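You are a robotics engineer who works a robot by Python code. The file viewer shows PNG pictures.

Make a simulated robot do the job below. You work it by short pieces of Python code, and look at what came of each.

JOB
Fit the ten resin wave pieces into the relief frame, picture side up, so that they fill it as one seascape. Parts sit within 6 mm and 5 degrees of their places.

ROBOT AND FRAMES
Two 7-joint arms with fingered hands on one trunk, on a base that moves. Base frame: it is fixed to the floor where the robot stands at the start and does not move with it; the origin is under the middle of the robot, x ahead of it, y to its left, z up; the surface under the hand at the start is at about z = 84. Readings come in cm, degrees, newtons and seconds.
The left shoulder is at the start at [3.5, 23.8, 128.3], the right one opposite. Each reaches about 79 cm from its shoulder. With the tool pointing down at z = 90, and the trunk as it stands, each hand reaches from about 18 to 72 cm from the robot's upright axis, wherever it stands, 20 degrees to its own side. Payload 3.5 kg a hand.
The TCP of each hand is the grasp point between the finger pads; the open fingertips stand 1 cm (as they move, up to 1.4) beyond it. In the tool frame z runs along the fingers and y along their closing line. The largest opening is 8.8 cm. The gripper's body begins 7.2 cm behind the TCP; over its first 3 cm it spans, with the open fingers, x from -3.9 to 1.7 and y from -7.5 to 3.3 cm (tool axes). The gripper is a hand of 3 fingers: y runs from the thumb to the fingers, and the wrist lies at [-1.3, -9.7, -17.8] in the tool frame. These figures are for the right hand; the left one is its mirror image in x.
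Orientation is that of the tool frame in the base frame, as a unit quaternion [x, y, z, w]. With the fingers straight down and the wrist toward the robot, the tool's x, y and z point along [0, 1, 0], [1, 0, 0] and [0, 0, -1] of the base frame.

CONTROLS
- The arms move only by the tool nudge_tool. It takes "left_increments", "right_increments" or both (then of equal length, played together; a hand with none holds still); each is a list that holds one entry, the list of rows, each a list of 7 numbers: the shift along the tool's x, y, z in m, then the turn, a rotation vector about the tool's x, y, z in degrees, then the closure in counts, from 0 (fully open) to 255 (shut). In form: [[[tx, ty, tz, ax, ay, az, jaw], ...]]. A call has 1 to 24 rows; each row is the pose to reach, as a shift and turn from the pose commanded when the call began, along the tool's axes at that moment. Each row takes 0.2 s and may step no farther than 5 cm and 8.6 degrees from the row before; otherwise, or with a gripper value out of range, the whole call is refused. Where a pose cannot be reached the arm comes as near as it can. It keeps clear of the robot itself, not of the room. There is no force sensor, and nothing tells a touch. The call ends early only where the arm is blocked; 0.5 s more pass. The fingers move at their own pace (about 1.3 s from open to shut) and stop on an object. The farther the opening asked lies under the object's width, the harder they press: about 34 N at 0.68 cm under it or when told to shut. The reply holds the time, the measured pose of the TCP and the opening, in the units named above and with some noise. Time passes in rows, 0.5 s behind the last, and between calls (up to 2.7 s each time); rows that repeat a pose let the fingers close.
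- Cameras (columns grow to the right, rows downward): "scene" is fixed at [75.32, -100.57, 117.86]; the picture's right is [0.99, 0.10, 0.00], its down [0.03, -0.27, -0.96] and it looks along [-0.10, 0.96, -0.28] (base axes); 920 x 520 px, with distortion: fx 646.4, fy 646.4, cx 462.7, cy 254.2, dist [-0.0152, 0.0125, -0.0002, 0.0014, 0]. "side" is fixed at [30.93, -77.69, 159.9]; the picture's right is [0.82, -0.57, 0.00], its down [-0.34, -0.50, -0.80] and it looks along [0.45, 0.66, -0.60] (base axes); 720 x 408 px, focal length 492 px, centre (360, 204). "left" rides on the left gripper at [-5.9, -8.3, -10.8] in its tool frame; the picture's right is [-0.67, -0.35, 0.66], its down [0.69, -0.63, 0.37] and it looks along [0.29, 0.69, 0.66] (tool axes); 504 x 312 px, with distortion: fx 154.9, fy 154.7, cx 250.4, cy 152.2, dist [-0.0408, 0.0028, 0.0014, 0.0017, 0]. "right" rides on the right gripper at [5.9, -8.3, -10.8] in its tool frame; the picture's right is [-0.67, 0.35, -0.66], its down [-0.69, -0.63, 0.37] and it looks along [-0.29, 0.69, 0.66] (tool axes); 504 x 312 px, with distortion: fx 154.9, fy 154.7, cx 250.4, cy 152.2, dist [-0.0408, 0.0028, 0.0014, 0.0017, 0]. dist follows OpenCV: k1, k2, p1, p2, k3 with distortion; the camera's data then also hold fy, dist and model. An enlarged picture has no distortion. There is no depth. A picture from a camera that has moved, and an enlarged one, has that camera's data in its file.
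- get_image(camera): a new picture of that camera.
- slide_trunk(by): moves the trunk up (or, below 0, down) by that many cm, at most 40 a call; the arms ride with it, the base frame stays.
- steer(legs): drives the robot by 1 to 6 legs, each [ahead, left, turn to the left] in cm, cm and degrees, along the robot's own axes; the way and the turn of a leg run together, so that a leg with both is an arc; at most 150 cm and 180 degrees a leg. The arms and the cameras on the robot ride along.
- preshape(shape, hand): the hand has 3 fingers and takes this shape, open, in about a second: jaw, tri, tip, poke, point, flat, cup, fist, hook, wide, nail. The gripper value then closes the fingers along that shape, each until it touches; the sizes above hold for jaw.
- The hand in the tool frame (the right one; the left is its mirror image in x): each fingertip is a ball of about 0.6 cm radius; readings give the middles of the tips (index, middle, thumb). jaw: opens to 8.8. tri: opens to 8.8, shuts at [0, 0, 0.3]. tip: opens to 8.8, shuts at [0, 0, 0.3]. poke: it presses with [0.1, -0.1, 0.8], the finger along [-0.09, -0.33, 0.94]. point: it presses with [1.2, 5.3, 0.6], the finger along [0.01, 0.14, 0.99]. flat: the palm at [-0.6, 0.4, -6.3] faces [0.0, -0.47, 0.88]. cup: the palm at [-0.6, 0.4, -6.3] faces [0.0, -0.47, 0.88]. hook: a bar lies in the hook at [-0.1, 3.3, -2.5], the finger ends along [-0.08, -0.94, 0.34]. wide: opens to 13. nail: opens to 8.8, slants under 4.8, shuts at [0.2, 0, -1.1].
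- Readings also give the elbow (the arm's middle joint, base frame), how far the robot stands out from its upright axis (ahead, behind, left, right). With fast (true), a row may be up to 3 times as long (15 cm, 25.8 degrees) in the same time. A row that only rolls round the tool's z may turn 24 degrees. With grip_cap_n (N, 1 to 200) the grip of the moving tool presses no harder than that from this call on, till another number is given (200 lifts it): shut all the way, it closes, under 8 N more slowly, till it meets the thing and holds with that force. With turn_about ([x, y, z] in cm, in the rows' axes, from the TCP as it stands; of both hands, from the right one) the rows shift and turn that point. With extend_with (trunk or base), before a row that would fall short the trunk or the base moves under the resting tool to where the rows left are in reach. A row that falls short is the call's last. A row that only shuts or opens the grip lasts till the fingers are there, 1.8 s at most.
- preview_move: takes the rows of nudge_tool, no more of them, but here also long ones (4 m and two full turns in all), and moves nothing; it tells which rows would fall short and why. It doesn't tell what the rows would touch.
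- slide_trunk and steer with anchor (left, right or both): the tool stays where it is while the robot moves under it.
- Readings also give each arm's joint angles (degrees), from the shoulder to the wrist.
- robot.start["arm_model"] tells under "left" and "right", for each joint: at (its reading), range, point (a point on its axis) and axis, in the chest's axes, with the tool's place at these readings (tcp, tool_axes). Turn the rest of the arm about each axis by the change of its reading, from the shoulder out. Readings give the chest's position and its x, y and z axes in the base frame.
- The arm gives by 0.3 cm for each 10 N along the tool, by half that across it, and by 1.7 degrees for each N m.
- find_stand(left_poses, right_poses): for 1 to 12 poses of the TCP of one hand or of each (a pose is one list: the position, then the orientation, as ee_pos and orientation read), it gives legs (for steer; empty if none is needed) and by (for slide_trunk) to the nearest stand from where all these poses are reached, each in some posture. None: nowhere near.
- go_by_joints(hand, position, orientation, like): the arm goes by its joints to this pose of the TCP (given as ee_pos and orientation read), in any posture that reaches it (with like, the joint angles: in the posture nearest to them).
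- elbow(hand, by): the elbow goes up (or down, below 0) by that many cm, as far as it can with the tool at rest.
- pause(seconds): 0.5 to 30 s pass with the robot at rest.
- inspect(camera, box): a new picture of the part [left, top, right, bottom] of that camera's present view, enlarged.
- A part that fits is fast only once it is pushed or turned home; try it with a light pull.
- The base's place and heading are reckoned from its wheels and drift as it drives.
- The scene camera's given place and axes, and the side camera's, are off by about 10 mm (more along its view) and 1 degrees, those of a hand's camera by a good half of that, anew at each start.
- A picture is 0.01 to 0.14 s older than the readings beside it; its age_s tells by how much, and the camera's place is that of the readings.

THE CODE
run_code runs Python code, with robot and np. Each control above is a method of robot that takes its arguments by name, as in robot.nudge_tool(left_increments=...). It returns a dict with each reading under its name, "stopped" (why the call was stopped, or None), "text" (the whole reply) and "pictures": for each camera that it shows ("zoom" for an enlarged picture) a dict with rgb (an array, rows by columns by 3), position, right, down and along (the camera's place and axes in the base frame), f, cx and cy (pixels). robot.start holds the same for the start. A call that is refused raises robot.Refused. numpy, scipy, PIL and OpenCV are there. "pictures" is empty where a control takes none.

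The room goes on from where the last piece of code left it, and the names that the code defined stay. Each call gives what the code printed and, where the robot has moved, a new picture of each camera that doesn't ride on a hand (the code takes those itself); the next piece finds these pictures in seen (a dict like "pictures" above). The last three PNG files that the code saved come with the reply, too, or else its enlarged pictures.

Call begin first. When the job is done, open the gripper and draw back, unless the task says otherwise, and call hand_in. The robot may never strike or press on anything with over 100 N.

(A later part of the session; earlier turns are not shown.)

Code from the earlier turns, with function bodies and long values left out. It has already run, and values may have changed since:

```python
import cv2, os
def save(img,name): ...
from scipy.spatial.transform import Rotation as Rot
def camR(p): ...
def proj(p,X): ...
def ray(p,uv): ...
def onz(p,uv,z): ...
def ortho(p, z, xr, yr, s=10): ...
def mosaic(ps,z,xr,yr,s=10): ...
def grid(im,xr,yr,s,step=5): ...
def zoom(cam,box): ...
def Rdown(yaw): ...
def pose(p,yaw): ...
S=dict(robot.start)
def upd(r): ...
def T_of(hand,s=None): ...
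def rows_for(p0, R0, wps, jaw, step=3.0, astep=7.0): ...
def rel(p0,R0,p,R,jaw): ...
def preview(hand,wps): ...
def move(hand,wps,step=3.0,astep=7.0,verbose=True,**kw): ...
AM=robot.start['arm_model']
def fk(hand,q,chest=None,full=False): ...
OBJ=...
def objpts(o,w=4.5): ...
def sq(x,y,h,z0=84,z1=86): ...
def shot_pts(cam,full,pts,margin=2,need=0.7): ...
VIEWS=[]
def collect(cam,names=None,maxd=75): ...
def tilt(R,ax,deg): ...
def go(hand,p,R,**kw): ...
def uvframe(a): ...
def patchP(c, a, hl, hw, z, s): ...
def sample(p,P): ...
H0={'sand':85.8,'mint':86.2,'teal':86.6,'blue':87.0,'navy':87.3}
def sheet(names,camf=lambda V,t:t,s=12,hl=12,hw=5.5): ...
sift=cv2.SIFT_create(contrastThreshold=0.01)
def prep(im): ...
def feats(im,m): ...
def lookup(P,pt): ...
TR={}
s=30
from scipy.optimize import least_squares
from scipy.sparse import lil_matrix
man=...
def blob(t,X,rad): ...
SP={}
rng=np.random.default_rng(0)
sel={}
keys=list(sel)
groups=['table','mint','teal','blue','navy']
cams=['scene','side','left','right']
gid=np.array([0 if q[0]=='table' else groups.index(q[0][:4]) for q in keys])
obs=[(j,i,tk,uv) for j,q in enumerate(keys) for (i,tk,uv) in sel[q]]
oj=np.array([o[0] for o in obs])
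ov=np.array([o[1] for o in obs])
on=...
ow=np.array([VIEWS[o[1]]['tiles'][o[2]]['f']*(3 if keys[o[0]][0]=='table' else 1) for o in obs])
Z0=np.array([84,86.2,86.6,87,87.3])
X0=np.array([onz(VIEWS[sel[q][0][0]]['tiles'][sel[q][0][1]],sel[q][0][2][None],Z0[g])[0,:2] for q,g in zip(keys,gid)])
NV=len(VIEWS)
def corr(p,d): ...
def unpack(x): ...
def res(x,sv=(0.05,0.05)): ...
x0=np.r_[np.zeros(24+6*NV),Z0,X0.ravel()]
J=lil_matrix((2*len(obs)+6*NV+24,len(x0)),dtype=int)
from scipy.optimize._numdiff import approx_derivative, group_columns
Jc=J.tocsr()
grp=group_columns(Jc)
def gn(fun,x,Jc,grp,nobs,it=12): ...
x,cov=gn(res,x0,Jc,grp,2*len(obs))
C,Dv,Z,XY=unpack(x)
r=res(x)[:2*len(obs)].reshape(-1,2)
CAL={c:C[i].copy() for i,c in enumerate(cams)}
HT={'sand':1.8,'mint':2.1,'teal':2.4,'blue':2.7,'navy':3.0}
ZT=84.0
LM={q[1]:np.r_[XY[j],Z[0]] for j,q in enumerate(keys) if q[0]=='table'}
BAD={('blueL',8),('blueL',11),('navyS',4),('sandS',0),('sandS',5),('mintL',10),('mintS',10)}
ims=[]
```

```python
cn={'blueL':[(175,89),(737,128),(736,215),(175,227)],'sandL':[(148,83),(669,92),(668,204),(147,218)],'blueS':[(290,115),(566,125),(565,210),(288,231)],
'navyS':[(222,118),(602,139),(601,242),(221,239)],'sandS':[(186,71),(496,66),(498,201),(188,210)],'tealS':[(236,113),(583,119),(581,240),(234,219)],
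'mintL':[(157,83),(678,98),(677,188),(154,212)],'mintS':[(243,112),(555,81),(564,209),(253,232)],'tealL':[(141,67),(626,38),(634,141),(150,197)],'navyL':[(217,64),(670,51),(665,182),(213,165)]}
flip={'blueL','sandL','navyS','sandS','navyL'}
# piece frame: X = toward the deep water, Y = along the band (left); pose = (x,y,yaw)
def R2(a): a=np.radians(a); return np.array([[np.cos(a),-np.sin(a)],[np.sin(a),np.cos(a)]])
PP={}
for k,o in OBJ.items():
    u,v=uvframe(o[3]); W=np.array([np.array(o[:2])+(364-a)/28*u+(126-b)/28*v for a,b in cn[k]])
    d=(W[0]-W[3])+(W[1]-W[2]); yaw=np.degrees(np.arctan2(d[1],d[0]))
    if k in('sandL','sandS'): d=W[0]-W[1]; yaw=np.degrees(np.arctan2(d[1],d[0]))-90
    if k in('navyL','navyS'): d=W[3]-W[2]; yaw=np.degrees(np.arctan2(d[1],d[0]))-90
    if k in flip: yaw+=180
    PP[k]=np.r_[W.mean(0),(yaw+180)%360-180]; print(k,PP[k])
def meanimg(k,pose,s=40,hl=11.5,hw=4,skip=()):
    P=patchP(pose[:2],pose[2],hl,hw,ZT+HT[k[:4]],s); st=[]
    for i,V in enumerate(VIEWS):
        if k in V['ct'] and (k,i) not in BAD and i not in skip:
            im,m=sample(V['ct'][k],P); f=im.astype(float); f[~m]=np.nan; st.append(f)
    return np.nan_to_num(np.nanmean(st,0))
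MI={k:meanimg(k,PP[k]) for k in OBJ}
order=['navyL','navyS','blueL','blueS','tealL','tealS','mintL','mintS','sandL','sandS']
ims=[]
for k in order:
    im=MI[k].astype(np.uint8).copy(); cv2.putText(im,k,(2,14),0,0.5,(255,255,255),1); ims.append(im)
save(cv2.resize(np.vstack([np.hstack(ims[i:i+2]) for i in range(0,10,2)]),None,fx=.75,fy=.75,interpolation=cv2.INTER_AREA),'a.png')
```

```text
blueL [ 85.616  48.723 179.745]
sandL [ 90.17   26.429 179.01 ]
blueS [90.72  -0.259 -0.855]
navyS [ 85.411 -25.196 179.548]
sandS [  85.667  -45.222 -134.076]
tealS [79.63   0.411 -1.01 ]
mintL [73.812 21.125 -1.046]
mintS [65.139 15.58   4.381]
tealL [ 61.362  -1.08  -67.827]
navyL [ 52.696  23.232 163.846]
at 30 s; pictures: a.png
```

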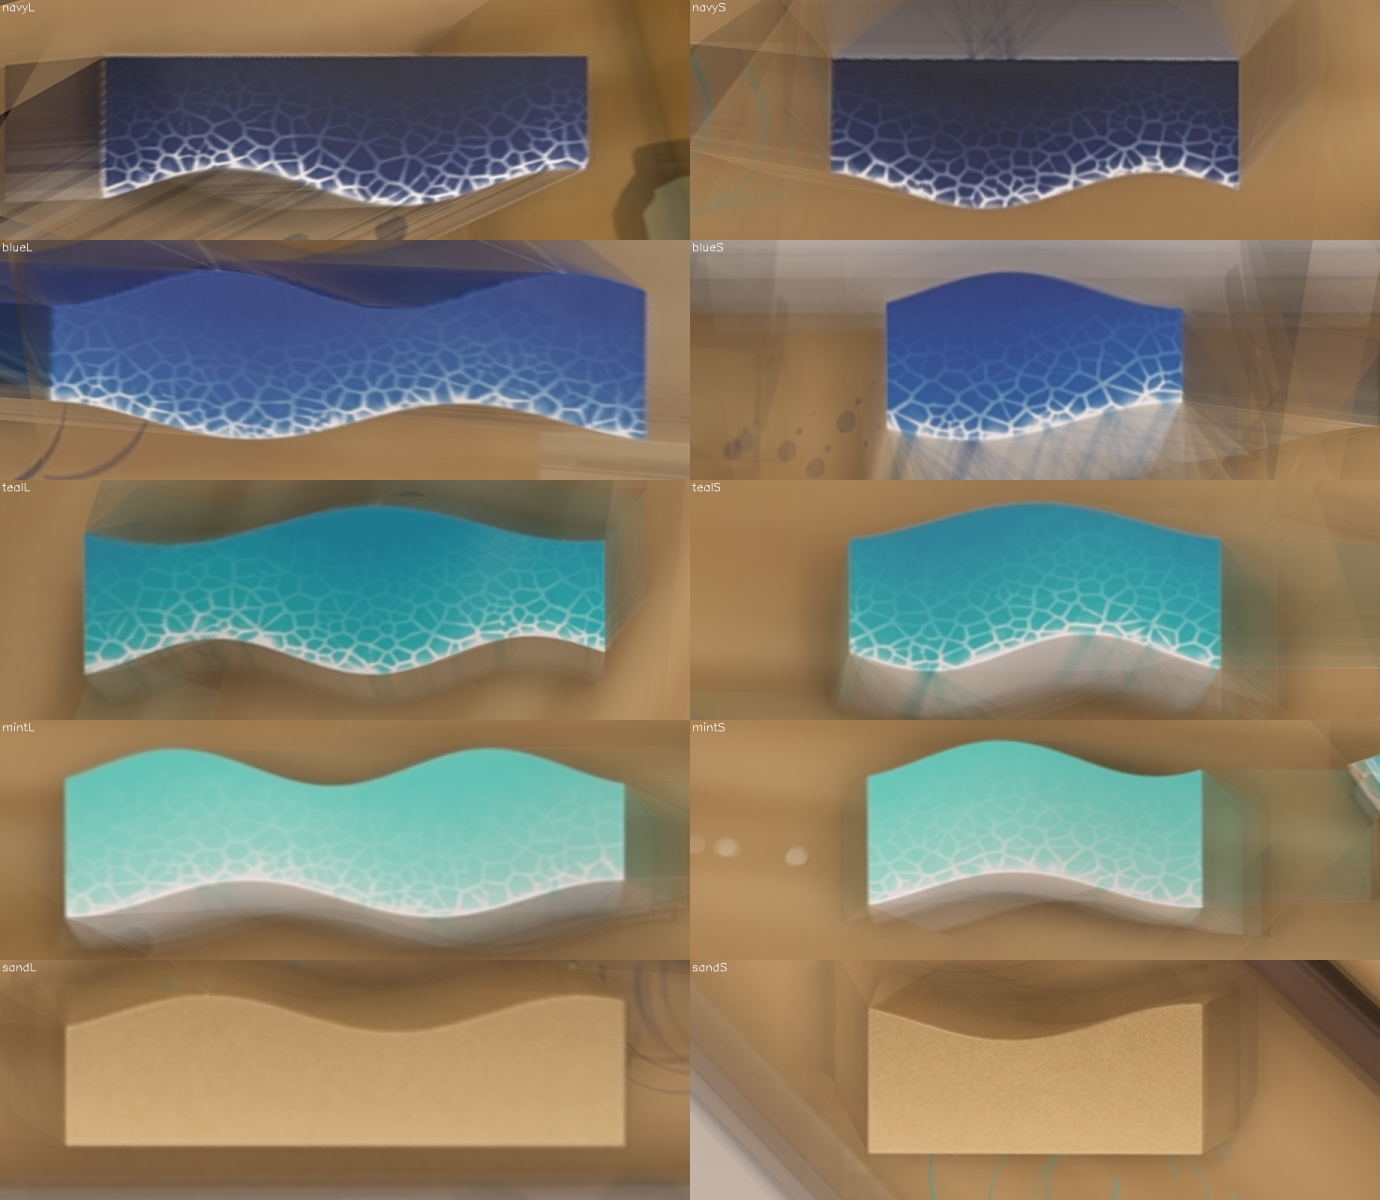

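```python
from scipy.ndimage import map_coordinates, gaussian_filter
from scipy.optimize import minimize
# rough points in the shown sheet (30 px/cm): left u, right u, top pts, bottom pts
rough={'navyL':(104,587,[(104,57),(587,57)],[(104,197),(235,167),(410,207),(587,169)]),
'navyS':(832,1239,[(832,60),(1239,60)],[(832,172),(988,209),(1165,171),(1239,189)]),
'blueL':(52,646,[(52,305),(215,270),(390,307),(565,272),(646,292)],[(52,400),(262,438),(472,402),(646,439)]),
'blueS':(887,1183,[(887,303),(1010,272),(1100,291),(1183,309)],[(887,427),(965,440),(1070,422),(1183,402)]),
'tealL':(85,605,[(85,534),(165,544),(378,506),(590,542)],[(85,674),(222,638),(378,674),(532,636),(605,651)]),
'tealS':(849,1221,[(849,540),(940,520),(1035,503),(1221,539)],[(849,653),(930,671),(1088,634),(1221,669)]),
'mintL':(66,624,[(66,778),(175,748),(332,785),(490,748),(624,784)],[(66,917),(255,880),(440,917),(624,880)]),
'mintS':(868,1202,[(868,776),(1000,741),(1157,777),(1202,770)],[(868,905),(1015,872),(1110,891),(1202,908)]),
'sandL':(66,625,[(66,1026),(207,995),(393,1032),(580,996),(625,1000)],[(66,1145),(625,1145)]),
'sandS':(868,1202,[(868,1008),(1013,1040),(1110,1021),(1202,1003)],[(868,1153),(1202,1153)])}
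LAM={('navy','b'):11.7,('blue','t'):11.7,('blue','b'):14.1,('teal','t'):14.1,('teal','b'):10.4,('mint','t'):10.4,('mint','b'):12.4,('sand','t'):12.4}
def s2p(u,v): return np.array([(120-(v%240))/30,(345-(u%690))/30])  # X,Y in the piece frame
def edge_pts(im,pts,nrm,rad=0.15,s=40,hl=11.5,hw=4):
    ts=np.arange(-rad,rad+1e-6,0.0125); Q=pts[:,None]+ts[None,:,None]*nrm[:,None]
    g=gaussian_filter(im,(1,1,0)); val=np.stack([map_coordinates(g[...,c],[(hw-Q[...,0])*s-.5,(hl-Q[...,1])*s-.5],order=1) for c in range(3)],-1)
    return ts,val
SH={}
for k in order:
    ul,ur,tp,bp=rough[k]; Yl,Yr=s2p(ul,0)[1],s2p(ur,0)[1]; e={}
    for side,pl in(('t',tp),('b',bp)):
        pts=np.array([s2p(*q) for q in pl]); Y=np.linspace(Yr+.25,Yl-.25,120); sg=1 if side=='t' else -1
        lam=LAM.get((k[:4],side))
        B=(lambda Y:np.c_[np.ones_like(Y),np.sin(2*np.pi*Y/lam),np.cos(2*np.pi*Y/lam)]) if lam else (lambda Y:np.c_[np.ones_like(Y)])
        co=np.linalg.lstsq(B(pts[:,1]),pts[:,0],rcond=None)[0]
        for rad in(0.15,0.09):
            X=B(Y)@co; ts,val=edge_pts(MI[k],np.c_[X,Y],np.tile([sg,0],(len(Y),1)),rad)
            if side=='b' and lam: gr=-np.gradient(val[...,2]+val[...,1],axis=1)
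            elif k[:4]=='sand': gr=-np.gradient(val.sum(-1),axis=1)
            else: gr=np.linalg.norm(np.gradient(val,axis=1),axis=-1)
            Xe=X+sg*ts[gr.argmax(1)]
            w=np.ones(len(Y))
            for _ in range(5):
                co=np.linalg.lstsq(B(Y)*w[:,None],Xe*w,rcond=None)[0]; rr=Xe-B(Y)@co; w=1/np.sqrt(1+(rr/0.02)**2)
        e[side]=np.c_[Xe,Y][np.abs(rr)<0.06]
        print(k,side,'c %.3f amp %.3f'%(co[0],np.hypot(*co[1:]) if lam else 0),'mad %.3f'%np.median(np.abs(rr)),end=' | ')
    for side,Y0,sg in(('l',Yl,1),('r',Yr,-1)):
        X=np.linspace(-1.1,1.1,40); ts,val=edge_pts(MI[k],np.c_[X,X*0+Y0],np.tile([0,sg],(40,1)),0.12)
        gr=np.linalg.norm(np.gradient(val.mean(0),axis=0),axis=-1); e[side]=Y0+sg*ts[gr.argmax()]
    print('len %.3f'%(e['l']-e['r'])); SH[k]=e
# frame: pictures at two heights
ims=[]
for k,c in(('fFL',(74,-14)),('fFR',(76,-44)),('fNL',(53,-15.5)),('fNR',(54.5,-45))):
    for i,V in enumerate(VIEWS):
        if k in V['ct']:
            im,m=sample(V['ct'][k],patchP(c,0,4,4,86,30)); cv2.putText(im,'%s %d'%(k,i),(2,12),0,0.45,(255,255,255),1); ims.append(im)
while len(ims)%6: ims.append(ims[0]*0)
save(np.vstack([np.hstack(ims[i:i+6]) for i in range(0,len(ims),6)]),'a.png')
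```

```text
navyL t c 2.120 amp 0.000 mad 0.001 | navyL b c -2.236 amp 0.620 mad 0.018 | len 16.047
navyS t c 2.010 amp 0.000 mad 0.017 | navyS b c -2.328 amp 0.626 mad 0.017 | len 13.577
blueL t c 2.337 amp 0.630 mad 0.018 | blueL b c -2.046 amp 0.592 mad 0.026 | len 19.785
blueS t c 2.299 amp 0.630 mad 0.010 | blueS b c -2.050 amp 0.634 mad 0.008 | len 9.852
tealL t c 2.512 amp 0.643 mad 0.015 | tealL b c -1.882 amp 0.603 mad 0.019 | len 17.343
tealS t c 2.614 amp 0.621 mad 0.004 | tealS b c -1.764 amp 0.611 mad 0.009 | len 12.410
mintL t c 2.431 amp 0.616 mad 0.011 | mintL b c -1.970 amp 0.609 mad 0.010 | len 18.635
mintS t c 2.714 amp 0.598 mad 0.002 | mintS b c -1.681 amp 0.601 mad 0.009 | len 11.143
sandL t c 2.202 amp 0.615 mad 0.009 | sandL b c -2.201 amp 0.000 mad 0.000 | len 18.631
sandS t c 1.937 amp 0.613 mad 0.010 | sandS b c -2.462 amp 0.000 mad 0.010 | len 11.118
at 30 s; pictures: a.png
```

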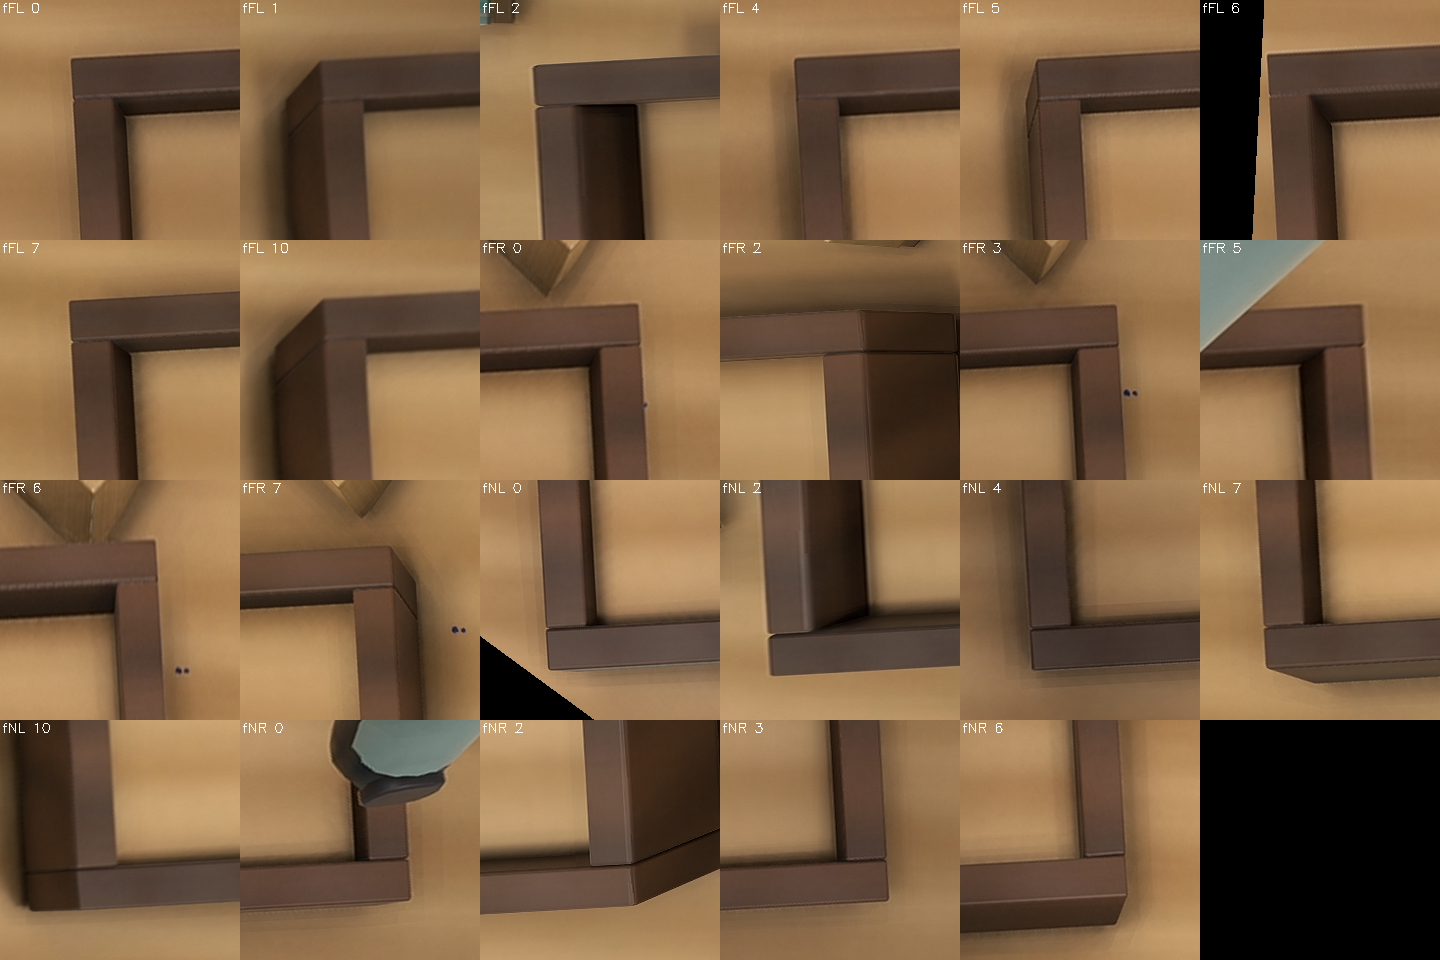

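```python
def tri(rays):
    A=np.zeros((3,3)); b=np.zeros(3)
    for o,d in rays: M=np.eye(3)-np.outer(d,d); A+=M; b+=M@o
    X=np.linalg.solve(A,b); return X,np.array([np.linalg.norm(np.cross(X-o,d)) for o,d in rays])
cl={('fFL','o'):{0:(72,59),1:(82,61),2:(54,66),4:(75,59),5:(78,59),6:(68,55),7:(70,61),10:(84,59)},
('fFL','i'):{0:(127,116),5:(121,113),6:(133,123),7:(132,113)},
('fFR','o'):{0:(158,64),2:(143,70),3:(156,65),5:(163,64),6:(155,60),7:(151,66)},
('fFR','i'):{0:(109,126),3:(111,123),5:(100,126),6:(115,132)},
('fNL','o'):{0:(69,190),2:(51,195),4:(72,190),7:(67,187),10:(80,189)},
('fNR','o'):{0:(170,180),2:(157,185),3:(168,181),6:(167,175)}}
cc=dict((('fFL',(74,-14)),('fFR',(76,-44)),('fNL',(53,-15.5)),('fNR',(54.5,-45))))
FC={}
for (k,t),d in cl.items():
    P=patchP(cc[k],0,4,4,86,30); rays=[]
    for i,(u,v) in d.items():
        o=VIEWS[i]['ct'][k]['position']; dd=P[v,u]-o; rays.append((o,dd/np.linalg.norm(dd)))
    X,e=tri(rays); FC[k,t]=X; print(k,t,X,e)
O=np.array([FC[k,'o'] for k in('fFL','fFR','fNR','fNL')]); print(np.linalg.norm(O-np.roll(O,1,0),axis=1))
d=(O[0]-O[1])+(O[3]-O[2]); fy=np.degrees(np.arctan2(d[1],d[0]))-90; print(O.mean(0),fy)
# edge fit
def frame_edges(fp,n=60):
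    x,y,a,wi,li,t,zr,zf=fp; out=[]
    for ax,sg in((0,1),(0,-1),(1,1),(1,-1)):
        half=(wi/2,li/2); L=half[1-ax]
        for typ,off,z in(('ot',half[ax]+t,zr),('it',half[ax],zr),('if',half[ax],zf)):
            s_=np.linspace(-L+.4,L-.4,n); p=np.zeros((n,2)); p[:,ax]=sg*off; p[:,1-ax]=s_
            nr=np.zeros(2); nr[ax]=sg; tg=np.zeros(2); tg[1-ax]=1
            out.append((typ,np.c_[p@R2(a).T+[x,y],np.full(n,z)],np.r_[R2(a)@nr,0],np.r_[R2(a)@tg,0]))
    return out
def search(p,X,tg,rad_px,score,sig=0.8):
    uv=proj(p,X); t2=proj(p,X+0.05*tg)-uv; t2/=np.linalg.norm(t2,axis=1,keepdims=True)+1e-12; nn=np.c_[t2[:,1],-t2[:,0]]
    ts=np.arange(-rad_px,rad_px+.01,0.25); h,w=p['rgb'].shape[:2]
    if '_g' not in p: p['_g']=cv2.GaussianBlur(p['rgb'].astype(np.float32),(0,0),sig)
    val=0
    for a in(-2,0,2):
        Q=(uv[:,None]+ts[None,:,None]*nn[:,None]+a*t2[:,None]-.5).astype(np.float32)
        val=val+cv2.remap(p['_g'],Q[...,0],Q[...,1],cv2.INTER_LINEAR)/3
    g=score(np.gradient(val,axis=1)*4)
    j=g.argmax(1); ok=(uv[:,0]>rad_px+3)&(uv[:,0]<w-rad_px-3)&(uv[:,1]>rad_px+3)&(uv[:,1]<h-rad_px-3)&(j>0)&(j<len(ts)-1)
    return uv+ts[j][:,None]*nn,nn,g.max(1),ok
def frame_obs(p,fp,rad=4,thr=12):
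    o=np.asarray(p['position']); ob=[]
    for ei,(typ,X,nr,tg) in enumerate(frame_edges(fp)):
        side=(o-X)@nr
        vis=side<-0.5 if typ in('ot','if') else side>0.5
        if not vis.any(): continue
        uv,nn,g,ok=search(p,X,tg,rad,lambda d:np.abs(d[...,0]+d[...,1])/2)
        ok&=vis&(g>thr)
        if ok.sum()>3: ob.append((ei,np.where(ok)[0],uv[ok],nn[ok]))
    return ob
fp=np.r_[O.mean(0)[:2],fy,22.6,30.3,1.4,86.2,85.0]
tiles=[t for V in VIEWS for k,t in V['ct'].items() if k.startswith('f')]
for rad in(8,4,3):
    OB=[(t,frame_obs(t,fp,rad)) for t in tiles]
    def rf(fp):
        E=frame_edges(fp); return np.concatenate([((proj(t,E[ei][1][ix])-uv)*nn).sum(1) for t,ob in OB for ei,ix,uv,nn in ob])
    so=least_squares(rf,fp,loss='cauchy',f_scale=0.7); fp=so.x; print(fp,len(so.fun),np.median(np.abs(so.fun)))
FP=fp.copy()
```

```text
fFL o [ 75.777 -12.565  86.271] [0.006 0.024 0.005 0.037 0.022 0.005 0.023 0.009]
fFL i [ 74.417 -14.101  85.648] [0.029 0.054 0.051 0.016]
fFR o [ 77.64  -45.149  86.23 ] [0.011 0.015 0.019 0.019 0.009 0.005]
fFR i [ 76.182 -43.885  85.542] [0.009 0.024 0.034 0.023]
fNL o [ 50.668 -13.938  86.252] [0.025 0.026 0.032 0.029 0.012]
fNR o [ 52.474 -46.545  86.212] [0.011 0.037 0.027 0.059]
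[25.147 32.638 25.205 32.657]
[ 64.14  -29.549  86.241] 3.220843030098351
[ 64.153 -29.519   3.209  22.511  29.987   1.355  86.248  85.477] 1334 0.19355205166137804
[ 64.151 -29.518   3.211  22.494  29.974   1.364  86.247  85.494] 1511 0.21092425784574176
[ 64.151 -29.519   3.21   22.495  29.975   1.363  86.247  85.493] 1519 0.24718034496593425
at 30 s; pictures: none, as the robot has not moved
```

```python
left_piece={'navy':'navyL','blue':'blueS','teal':'tealL','mint':'mintS','sand':'sandL'}
bands=['sand','mint','teal','blue','navy']
GY={}
for b in bands:
    l=left_piece[b]; r=[k for k in order if k[:4]==b and k!=l][0]
    gap=(29.98-sum(SH[k]['l']-SH[k]['r'] for k in(l,r)))/4
    GY[l]=14.99-gap-SH[l]['l']; GY[r]=-14.99+gap-SH[r]['r']
def bound(w,j,Y):
    if j==0: return -11.25+0*Y
    if j==5: return 11.25+0*Y
    c,A,lam,ph=w[4*(j-1):4*j]; return c+A*np.sin(2*np.pi*Y/lam+ph)
def rl(z):
    w=z[:16]; g=z[16]; out=[]
    for n,k in enumerate(order):
        j=bands.index(k[:4]); x,a=z[17+2*n:19+2*n]
        for sd,jj,sg in(('b',j,1),('t',j+1,-1)):
            q=SH[k][sd]@R2(a).T+[x,GY[k]]; out.append(q[:,0]-bound(w,jj,q[:,1])-sg*g)
    return np.concatenate(out)
w0=[]
for j,lam in zip(range(1,5),(12.4,10.4,14.1,11.7)):
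    q=np.vstack([SH[k]['t']-[np.mean(SH[k]['t'][:,0]),-GY[k]] for k in order if k[:4]==bands[j-1]])
    co=np.linalg.lstsq(np.c_[np.sin(2*np.pi*q[:,1]/lam),np.cos(2*np.pi*q[:,1]/lam)],q[:,0],rcond=None)[0]
    w0+=[-11.25+4.5*j,0.62,lam,np.arctan2(co[1],co[0])]
z0=np.r_[w0,0.06,np.ravel([[-9+4.5*bands.index(k[:4]),0] for k in order])]
so=least_squares(rl,z0,loss='soft_l1',f_scale=0.02); z=so.x; WB=z[:16]; GAP=z[16]
print(WB.reshape(4,4),GAP,np.abs(so.fun).mean())
GOAL={k:np.array([z[17+2*n],GY[k],z[18+2*n]]) for n,k in enumerate(order)}
OUT={}
for k in order:
    j=bands.index(k[:4]); g=GOAL[k]; Y=np.linspace(SH[k]['r'],SH[k]['l'],61)+g[1]
    top=np.c_[bound(WB,j+1,Y)-GAP,Y]; bot=np.c_[bound(WB,j,Y)+GAP,Y]
    OUT[k]=dict(t=(top-g[:2])@R2(g[2]),b=(bot-g[:2])@R2(g[2])); print(k,g)
def poly(k): return np.vstack([OUT[k]['t'],OUT[k]['b'][::-1]])
def place2(pose,q): return np.asarray(q)@R2(pose[2]).T+pose[:2]
# composite of the solved picture
s=40; canvas=np.full((int(24*s),int(32*s),3),40,np.uint8)
Yg,Xg=np.meshgrid(16-(np.arange(32*s)+.5)/s,12-(np.arange(24*s)+.5)/s)
for k in order:
    q=(np.stack([Xg,Yg],-1)-GOAL[k][:2])@R2(GOAL[k][2])
    im=cv2.remap(MI[k].astype(np.uint8),((11.5-q[...,1])*40-.5).astype(np.float32),((4-q[...,0])*40-.5).astype(np.float32),cv2.INTER_LINEAR)
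    m=np.zeros(canvas.shape[:2],np.uint8); pl=place2(GOAL[k],poly(k)); cv2.fillPoly(m,[np.int32(np.c_[(16-pl[:,1])*s,(12-pl[:,0])*s])],1); canvas[m>0]=im[m>0]
save(canvas,'a.png')
xr=(35,105); yr=(-70,70)
def ortho2(p,z,xr,yr,s):
    return sample(p,patchP(((xr[0]+xr[1])/2,(yr[0]+yr[1])/2),0,(yr[1]-yr[0])/2,(xr[1]-xr[0])/2,z,s))[0]
save(np.vstack([grid(ortho2(corr(VIEWS[i]['full'],CAL[VIEWS[i]['cam']]),84,xr,yr,9),xr,yr,9) for i in(7,2)]),'b.png')
```

```text
[[-6.729  0.616 12.505  2.734]
 [-2.216  0.615 10.509  1.542]
 [ 2.287  0.617 14.011 -0.752]
 [ 6.778  0.622 11.49   1.942]] 0.057437928522481384 0.009018939559620248
navyL [9.073 6.925 0.003]
navyS [ 9.181 -8.121  0.252]
blueL [ 4.389 -4.903  0.353]
blueS [ 4.405  9.978 -0.239]
tealL [-0.286  6.237 -0.44 ]
tealS [-0.391 -8.728 -0.016]
mintL [-4.7   -5.635 -0.11 ]
mintS [-4.983  9.368 -0.586]
sandL [-8.992  5.627  0.002]
sandS [-8.73  -9.373  0.09 ]
at 30 s; pictures: a.png, b.png
```

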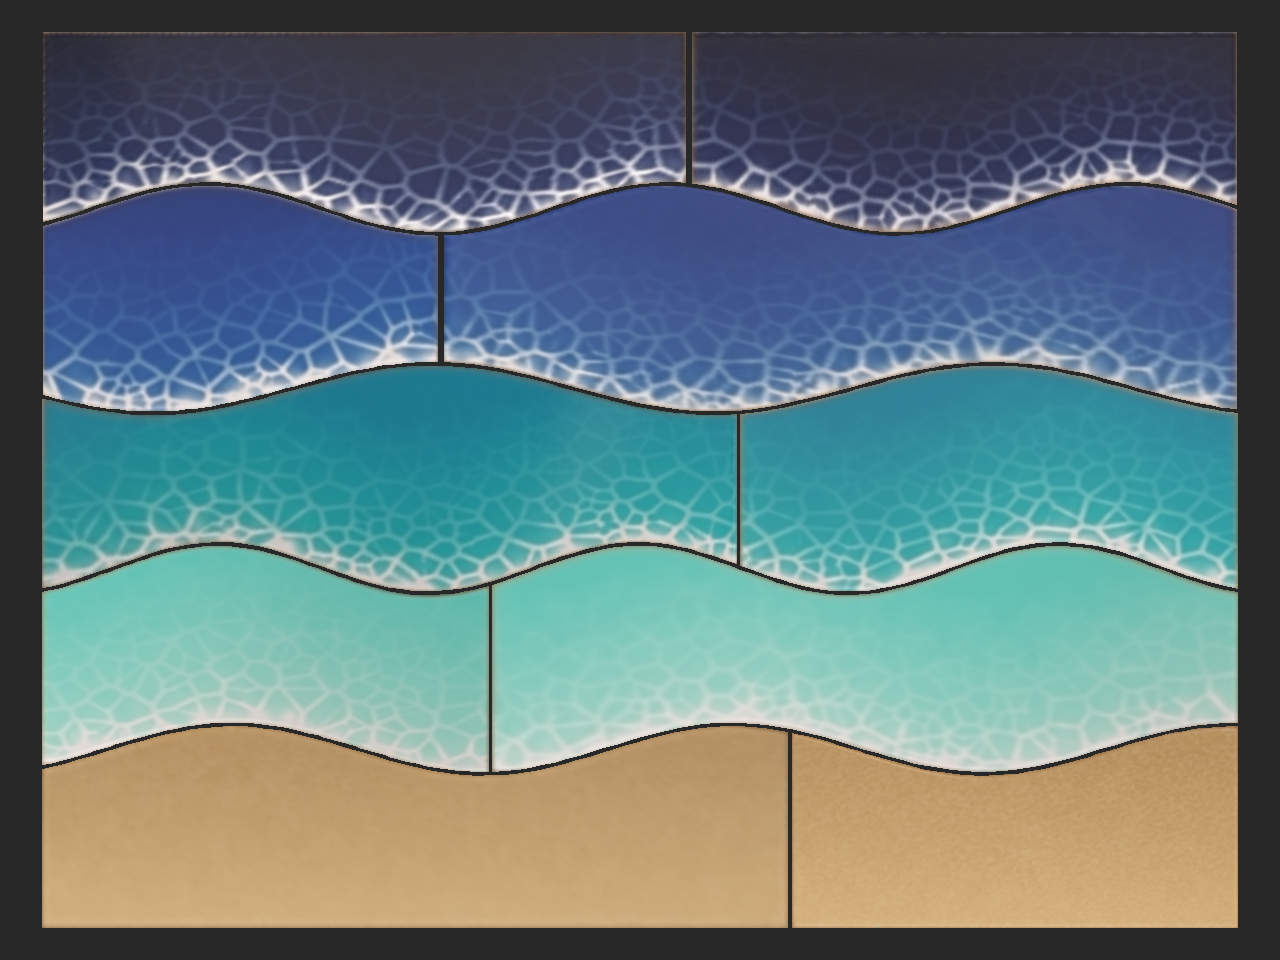

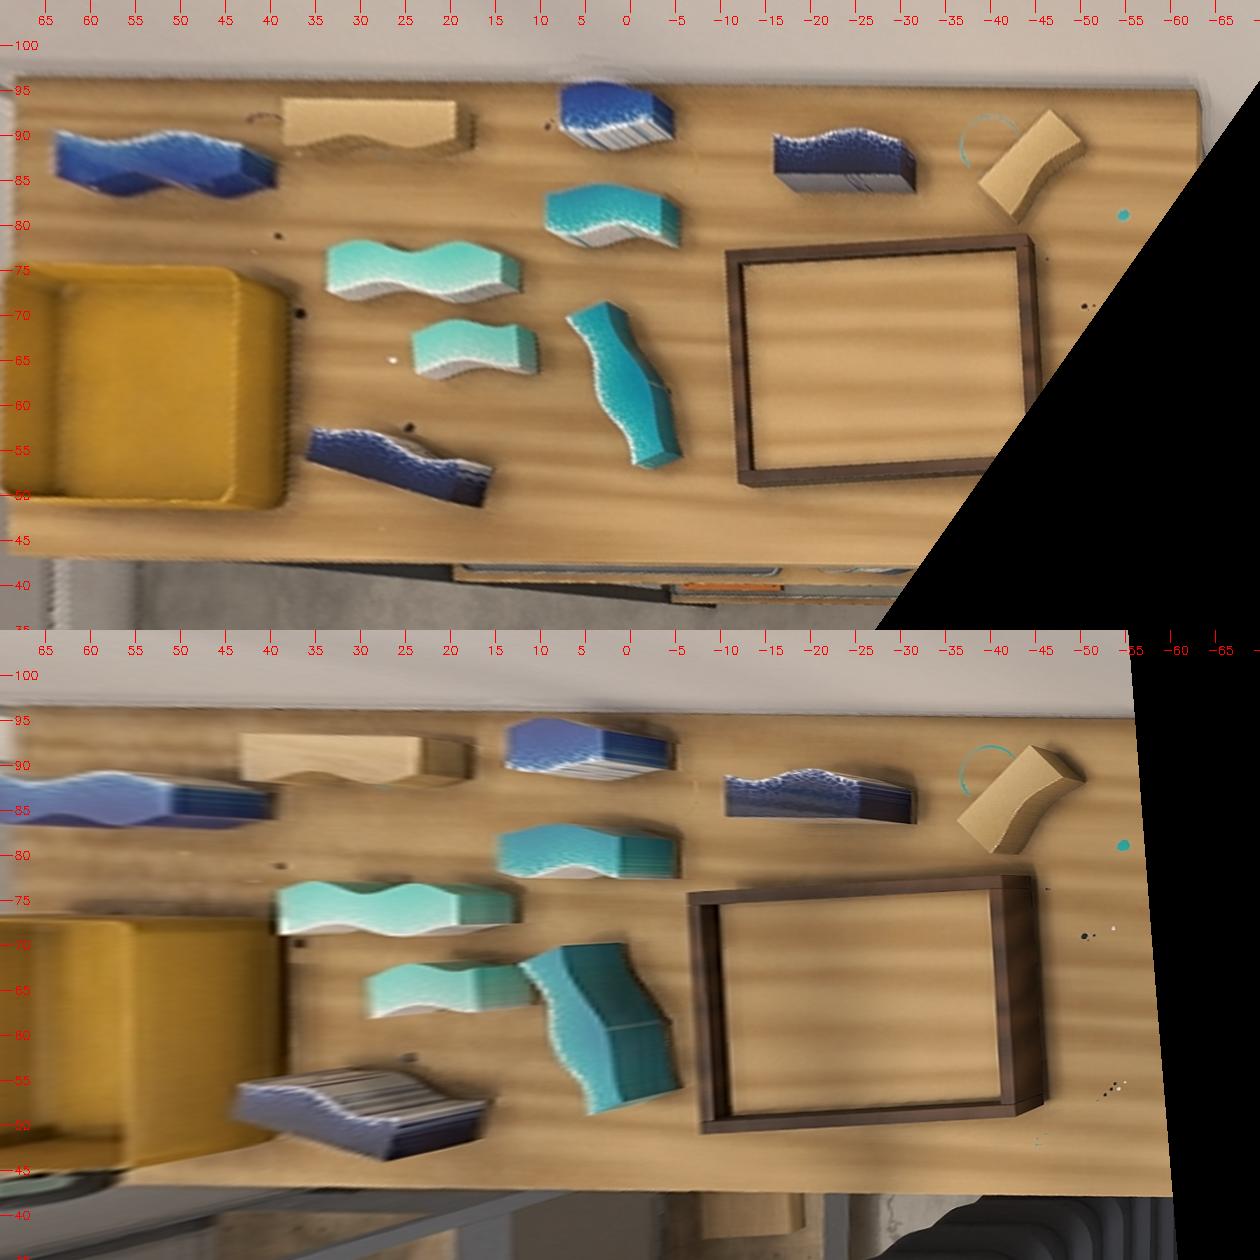

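```python
go('left',[40,35,112],Rdown(15))
go('right',[40,-35,112],Rdown(-15))
CH=[]
def rec(): 
    CH.append((S['trunk travel left (down, up)'],S['chest position'],S['chest axes'])); print(S['trunk travel left (down, up)'],S['chest position'],S['chest axes'][0],S['stands out'],S['left_ee_pos'],S['right_ee_pos'],S['right_joint angles'])
rec()
for i in range(3):
    r=upd(robot.slide_trunk(by=-10,anchor='both')); print(r['stopped']); rec()
    if r['stopped']: break
print(r['text'])
```

```text
left [ 40.    34.89 112.  ] err [ 0.   -0.11  0.  ] 0.12 q [21.6, 39.4, 12.5, 131.8, 101.0, -157.3, 99.6]
right [ 40.1  -35.09 112.06] err [ 0.1  -0.09  0.06] 0.43 q [19.2, 51.7, 7.7, 131.6, 95.1, -138.5, 95.1]
[-35.1, 10.4] [-1.99, -0.02, 127.48] [0.9995, 0.0, -0.0321] [46.2, 23.0, 50.3, 55.0] [39.88, 35.06, 112.04] [40.07, -35.11, 112.08] [19.2, 51.7, 7.7, 131.6, 95.1, -138.5, 95.2]
None
[-25.1, 20.4] [0.62, -0.05, 117.41] [0.9935, 0.0, -0.114] [46.3, 23.0, 58.9, 59.7] [40.07, 35.17, 112.05] [40.13, -35.24, 112.18] [32.7, 76.2, 11.2, 131.3, 121.6, -137.5, 108.2]
None
[-15.1, 30.4] [4.53, 0.07, 106.88] [0.97, 0.0, -0.2431] [46.2, 23.4, 59.4, 59.2] [40.0, 35.1, 112.22] [40.19, -35.25, 112.15] [47.0, 98.4, 18.0, 123.4, 143.3, -135.3, 108.3]
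None
[-9.2, 36.3] [7.42, -0.04, 100.11] [0.9412, 0.0, -0.3378] [46.2, 24.2, 58.1, 58.2] [40.0, 35.11, 112.2] [40.15, -35.28, 112.14] [56.0, 112.7, 19.7, 114.1, 154.5, -134.4, 103.4]
clock: 43.3
left_ee_pos: [40.0, 35.11, 112.2]
left_orientation: [0.609, 0.793, 0.0, 0.0]
left_opening: 8.79
left_shape: jaw
left_fingertips: [[-0.5, 4.83, 0.24], [0.87, 5.0, 0.35], [0.02, -4.95, 0.09]]
left_joint angles: [89.3, 106.6, -9.4, 116.6, 161.2, -146.8, 114.7]
left_elbow: [18.16, 51.28, 110.6]
left hand out of reach, approached as far as the arm can: row 1
right_ee_pos: [40.15, -35.28, 112.14]
right_orientation: [0.793, 0.609, 0.003, 0.002]
right_opening: 8.78
right_shape: jaw
right_fingertips: [[0.52, 4.81, 0.24], [-0.93, 4.99, 0.26], [-0.03, -4.99, 0.11]]
right_joint angles: [56.0, 112.7, 19.7, 114.1, 154.5, -134.4, 103.4]
right_elbow: [15.44, -50.99, 112.06]
trunk travel left (down, up): [-9.2, 36.3]
robot x, y, heading: [0.1, -0.02, 0.1]
stands out: [46.2, 24.2, 58.1, 58.2]
chest position: [7.42, -0.04, 100.11]
chest axes: [[0.9412, 0.0, -0.3378], [0.0, 1.0, 0.0], [0.3378, 0.0, 0.9412]]
at 43 s; pictures: scene, side
```

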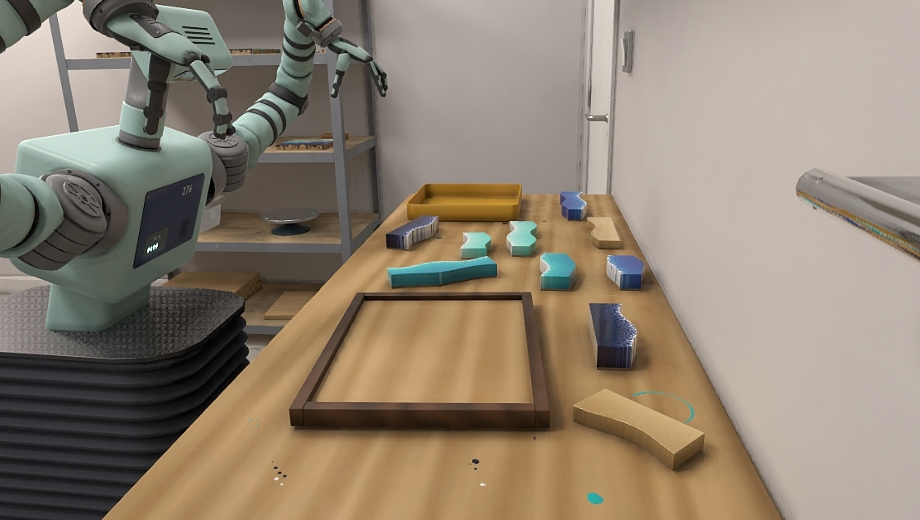

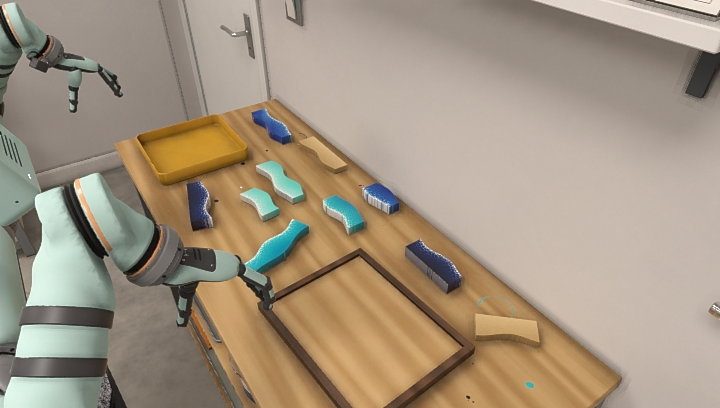

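```python
sc=corr(seen['scene'],CAL['scene'])
for uv in[(245,305),(249,362)]:
    d=ray(sc,np.array([uv],float))[0]
    print([np.round(sc['position']+d*(y-sc['position'][1])/d[1],1) for y in(10,15,20)])
r=upd(robot.slide_trunk(by=26,anchor='both')); rec()
go('left',[15,52,104],Rdown(70)); go('right',[15,-52,104],Rdown(-70)); rec()
for i in range(3):
    r=upd(robot.slide_trunk(by=-10,anchor='both')); print(r['stopped']); rec()
    if r['stopped']: break
```

```text
[array([21.7, 10. , 74.4]), array([19.3, 15. , 72.4]), array([16.8, 20. , 70.4])]
[array([21. , 10. , 62.4]), array([18.6, 15. , 59.9]), array([16.1, 20. , 57.4])]
[-10.2, 35.2] [7.11, -0.08, 100.93] [0.9455, 0.0, -0.3256] [46.4, 24.1, 58.4, 58.4] [40.07, 34.95, 111.99] [40.31, -35.24, 112.12] [58.3, 110.7, 16.0, 115.7, 152.9, -134.3, 104.0]
PREVIEW left hand would fall short: row 1 (row 1: joint 2, 5 at its end (1 is at the shoulder); short by 12.5 cm and 22.0 degrees; another posture of the arm reaches the last pose; with extend_with the robot looks for a place from which the rows are in reach)
left fingertips at the last pose, as now bent (base frame): [[17.0, 56.5, 103.8], [15.7, 57.0, 103.6], [13.2, 47.3, 103.8]]
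right [ 14.74 -52.02 103.86] err [-0.26 -0.02 -0.14] 0.17 q [-60.2, 50.8, 123.4, 134.1, 150.3, -143.7, 116.7]
[-10.2, 35.2] [6.91, -0.05, 101.16] [0.9471, 0.0, -0.3209] [46.1, 24.2, 58.4, 58.5] [39.98, 35.15, 111.97] [14.78, -51.98, 103.83] [-60.3, 50.7, 123.4, 134.2, 150.3, -143.5, 117.0]
None
[-8.7, 36.7] [7.45, 0.06, 99.63] [0.9393, 0.0, -0.3431] [46.1, 24.3, 58.0, 58.5] [39.89, 35.16, 112.04] [14.75, -52.0, 103.85] [-62.0, 49.9, 126.9, 131.6, 152.3, -143.2, 115.1]
None
[-8.0, 37.5] [7.93, 0.01, 98.74] [0.9339, 0.0, -0.3576] [46.2, 24.4, 57.8, 58.5] [39.97, 35.1, 112.06] [14.68, -51.93, 103.88] [-62.8, 49.4, 128.9, 129.9, 153.6, -143.4, 114.1]
None
[-7.0, 38.5] [8.69, -0.01, 97.28] [0.9252, 0.0, -0.3795] [46.2, 24.5, 57.5, 58.5] [40.14, 35.0, 112.12] [14.72, -51.93, 103.88] [-64.0, 48.7, 131.8, 127.3, 155.7, -143.9, 112.7]
at 52 s; pictures: scene, side
```

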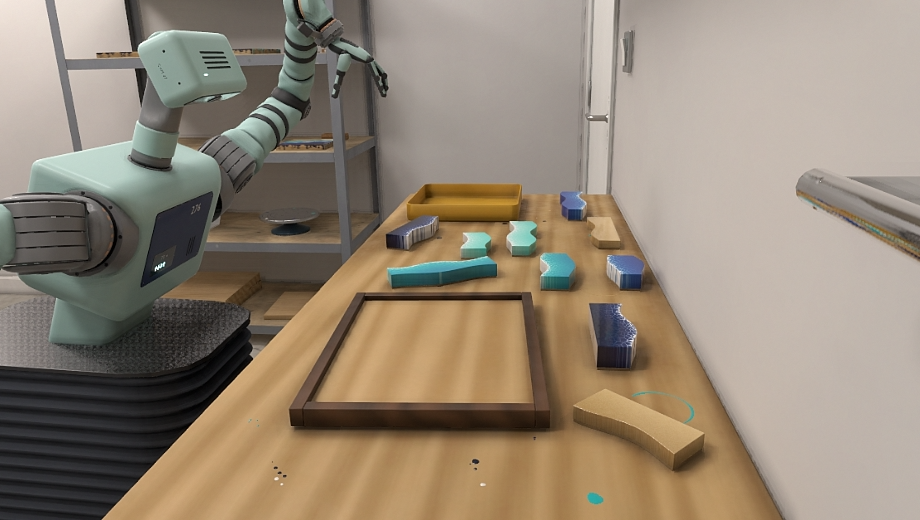

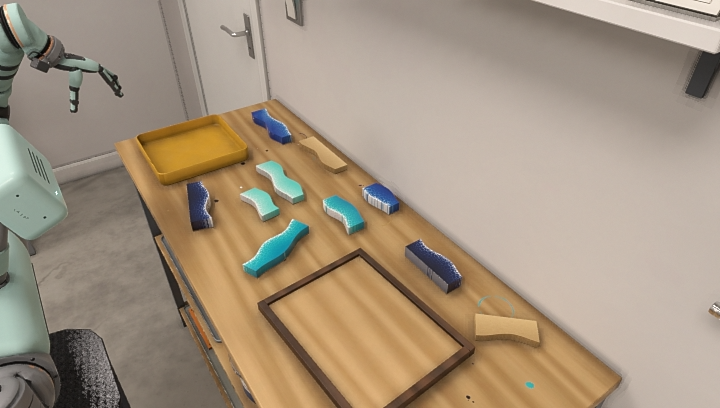

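```python
go('left',[42,35,102],Rdown(15))
r=upd(robot.slide_trunk(by=14)); print(r['text']); rec()
def chest_at(d,base=(0,0,0)):
    ds=[-28.1,-25.9,-20,-10,0]; xs=[8.6,7.35,4.45,0.55,-1.9]; zs=[97.28,100.11,106.88,117.41,127.5]; ps=[22.3,19.75,14.07,6.55,1.85]
    p=np.array([np.interp(d,ds,xs),0,np.interp(d,ds,zs)]); R=Rot.from_euler('y',np.interp(d,ds,ps),degrees=True)
    B=Rot.from_euler('z',base[2],degrees=True); return B.apply(p)+[base[0],base[1],0],(B*R).as_matrix()
def _rod(a,th):
    K=np.array([[0,-a[2],a[1]],[a[2],0,-a[0]],[-a[1],a[0],0]]); return np.eye(3)+np.sin(th)*K+(1-np.cos(th))*K@K
_AX={h:[np.array(a)/np.linalg.norm(a) for a in AM[h]['axis']] for h in AM}; _PT={h:np.array(AM[h]['point']) for h in AM}
def fk2(hand,q,chest):
    m=AM[hand]; R=chest[1].copy(); t=chest[0].copy(); pts=[]; axs=[]
    for i in range(7):
        a=_AX[hand][i]; pt=_PT[hand][i]; pts.append(R@pt+t); axs.append(R@a)
        Ri=_rod(a,np.radians(q[i]-m['at'][i])); t=t+R@(pt-Ri@pt); R=R@Ri
    return R@np.array(m['tcp'])+t,R@np.array(m['tool_axes']).T,np.array(pts),np.array(axs)
def ik(hand,p,R,chest,q0,margin=4,it=60):
    rg=np.array(AM[hand]['range']); lo,hi=rg[:,0]+margin,rg[:,1]-margin; q=np.clip(np.array(q0,float),lo,hi); Rm=R.as_matrix()
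    for _ in range(it):
        pp,RR,pts,axs=fk2(hand,q,chest); e=np.r_[p-pp,20*cv2.Rodrigues(Rm@RR.T)[0].ravel()]
        if np.linalg.norm(e)<0.03: break
        J=np.vstack([np.cross(axs,pp-pts).T,20*axs.T])*np.pi/180
        free=np.ones(7,bool)
        for __ in range(3):
            Jf=J*free; dq=Jf.T@np.linalg.solve(Jf@Jf.T+0.003*np.eye(6),e)
            blk=((q<=lo)&(dq<0))|((q>=hi)&(dq>0))
            if not blk.any(): break
            free&=~blk
        q=np.clip(q+dq*min(1,20/np.abs(dq).max()) if np.abs(dq).max()>0 else q,lo,hi)
    return q,np.linalg.norm(e),pts
QN=[40,25,5,90,60,-115,50]
for d in(-10,-20,-28):
    ch=chest_at(d,(16,0,0)); print('trunk',d)
    for y in(-45,-25,-5):
        best=0
        for x in np.arange(80,100,1.):
            q,e,pts=ik('right',np.array([x,y,85.5]),Rdown(0),ch,QN)
            if e<0.1: best=(x,q.round(0),pts[3].round(0))
        print('  y',y,best)
```

```text
left [ 41.91  35.09 101.82] err [-0.09  0.09 -0.18] 0.28 q [146.6, 118.1, -78.7, 131.2, 138.9, -120.9, 99.1]
clock: 56.4
left_ee_pos: [41.91, 34.99, 115.96]
left_orientation: [0.609, 0.793, -0.002, 0.001]
left_opening: 8.79
left_shape: jaw
left_fingertips: [[-0.5, 4.83, 0.24], [0.87, 5.0, 0.35], [0.02, -4.95, 0.09]]
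left_joint angles: [80.8, 107.1, -37.4, 123.4, 125.4, -105.4, 91.0]
left_elbow: [12.03, 51.75, 124.07]
right_ee_pos: [14.83, -51.84, 117.81]
right_orientation: [0.985, 0.17, -0.003, -0.002]
right_opening: 8.78
right_shape: jaw
right_fingertips: [[0.52, 4.81, 0.24], [-0.93, 4.99, 0.26], [-0.03, -4.99, 0.11]]
right_joint angles: [-67.5, 66.6, 120.6, 130.2, 156.4, -154.5, 133.8]
right_elbow: [-12.06, -48.66, 118.53]
trunk travel left (down, up): [-21.0, 24.4]
robot x, y, heading: [0.1, -0.02, 0.1]
stands out: [48.1, 23.0, 59.0, 58.6]
chest position: [1.9, -0.03, 113.02]
chest axes: [[0.9869, 0.0, -0.1613], [0.0, 1.0, 0.0001], [0.1613, -0.0001, 0.9869]]
[-21.0, 24.4] [1.9, -0.03, 113.02] [0.9869, 0.0, -0.1613] [48.1, 23.0, 59.0, 58.6] [41.91, 34.99, 115.96] [14.83, -51.84, 117.81] [-67.5, 66.6, 120.6, 130.2, 156.4, -154.5, 133.8]
trunk -10
  y -45 (np.float64(84.0), array([ 63.,  36.,   4.,  23.,  53., -60.,  -8.]), array([ 48., -36., 108.]))
  y -25 (np.float64(89.0), array([ 74.,  18.,  -9.,  14.,  40., -52.,  15.]), array([ 51., -25., 110.]))
  y -5 (np.float64(86.0), array([ 75.,   2., -21.,  24.,  28., -61.,  47.]), array([ 50., -16., 108.]))
trunk -20
  y -45 (np.float64(90.0), array([ 80.,  41.,   6.,  24.,  53., -74.,  -0.]), array([ 53., -36., 102.]))
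  y -25 (np.float64(95.0), array([ 93.,  23.,  -8.,  12.,  43., -63.,  17.]), array([ 57., -25., 105.]))
  y -5 (np.float64(92.0), array([ 92.,   7., -18.,  25.,  37., -74.,  48.]), array([ 55., -17., 102.]))
trunk -28
  y -45 (np.float64(94.0), array([ 97.,  47.,   7.,  24.,  53., -87.,   6.]), array([ 58., -36.,  97.]))
  y -25 (np.float64(99.0), array([107.,  29.,  -7.,  17.,  46., -78.,  23.]), array([ 61., -25.,  99.]))
  y -5 (np.float64(96.0), array([108.,  12., -16.,  28.,  44., -87.,  50.]), array([ 60., -17.,  97.]))
at 56 s; pictures: scene, side
```

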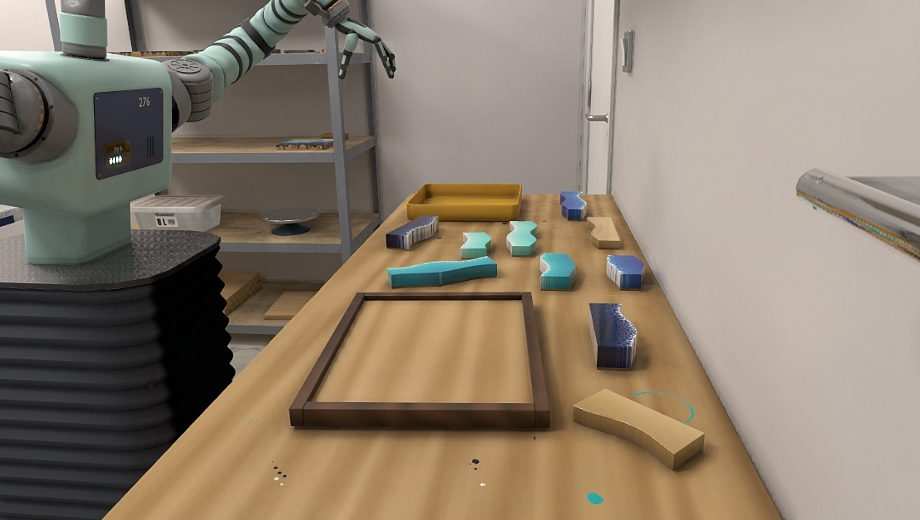

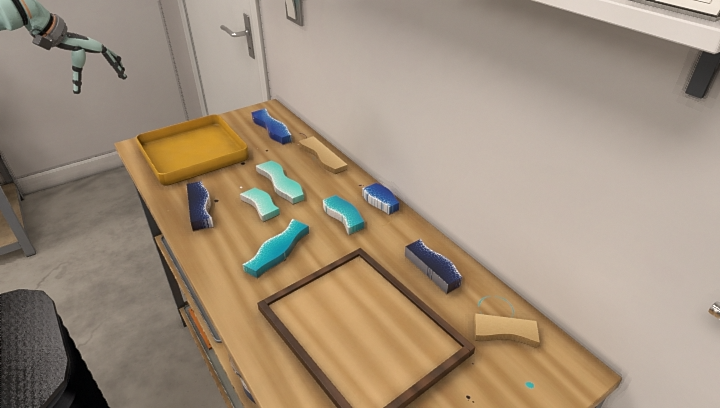

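```python
def yawrange(hand,p,ch,q0=QN):
    q,e,pts=ik(hand,np.array(p,float),Rdown(0),ch,q0,it=100); y0=0
    if e>0.1:
        for y0 in(30,-30,60,-60):
            q,e,pts=ik(hand,np.array(p,float),Rdown(y0),ch,q0,it=100)
            if e<0.1: break
        else: return None
    out=[]
    for sg in(-1,1):
        qq=q; y=y0; ez=pts[3][2]
        while abs(y)<220:
            q2,e,pt2=ik(hand,np.array(p,float),Rdown(y+sg*10),ch,qq,it=25)
            if e>0.1: break
            y+=sg*10; qq=q2; ez=min(ez,pt2[3][2])
        out.append((y,int(ez)))
    return out
for d in(0,-12,-22):
    ch=chest_at(d,(16,0,0)); print('trunk',d)
    for p in[(55,-24),(55,-39),(64,-30),(73,-22),(73,-38),(55,0),(62,0),(65,15),(74,21),(53,23),(85,-25),(85.7,-45),(80,0),(90.7,0)]:
        print('  ',p,yawrange('right',[*p,85.5],ch))
```

```text
trunk 0
   (55, -24) [(-120, 97), (220, 98)]
   (55, -39) [(-180, 97), (220, 100)]
   (64, -30) [(-140, 98), (130, 100)]
   (73, -22) [(-90, 102), (70, 103)]
   (73, -38) [(-90, 103), (50, 105)]
   (55, 0) [(-70, 98), (220, 98)]
   (62, 0) [(-70, 100), (130, 100)]
   (65, 15) [(0, 110), (70, 109)]
   (74, 21) None
   (53, 23) [(20, 106), (100, 106)]
   (85, -25) None
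   (85.7, -45) None
   (80, 0) None
   (90.7, 0) None
trunk -12
   (55, -24) [(-90, 84), (220, 86)]
   (55, -39) [(-190, 85), (220, 88)]
   (64, -30) [(-160, 86), (150, 88)]
   (73, -22) [(-130, 90), (130, 90)]
   (73, -38) [(-140, 91), (90, 92)]
   (55, 0) [(-40, 86), (220, 86)]
   (62, 0) [(-50, 88), (220, 88)]
   (65, 15) [(-40, 95), (120, 95)]
   (74, 21) None
   (53, 23) [(-10, 100), (140, 100)]
   (85, -25) [(-60, 98), (50, 98)]
   (85.7, -45) [(-50, 104), (0, 108)]
   (80, 0) [(-40, 98), (70, 98)]
   (90.7, 0) None
trunk -22
   (55, -24) [(60, 82), (140, 82)]
   (55, -39) [(0, 80), (100, 80)]
   (64, -30) [(-50, 80), (120, 79)]
   (73, -22) [(-100, 81), (120, 81)]
   (73, -38) [(-160, 82), (100, 83)]
   (55, 0) [(-50, 82), (170, 79)]
   (62, 0) [(0, 79), (160, 79)]
   (65, 15) [(-10, 86), (150, 86)]
   (74, 21) [(-10, 97), (90, 94)]
   (53, 23) [(-30, 94), (170, 91)]
   (85, -25) [(-100, 87), (80, 88)]
   (85.7, -45) [(-90, 91), (40, 92)]
   (80, 0) [(-70, 88), (110, 88)]
   (90.7, 0) [(-10, 99), (40, 98)]
at 56 s; pictures: none, as the robot has not moved
```

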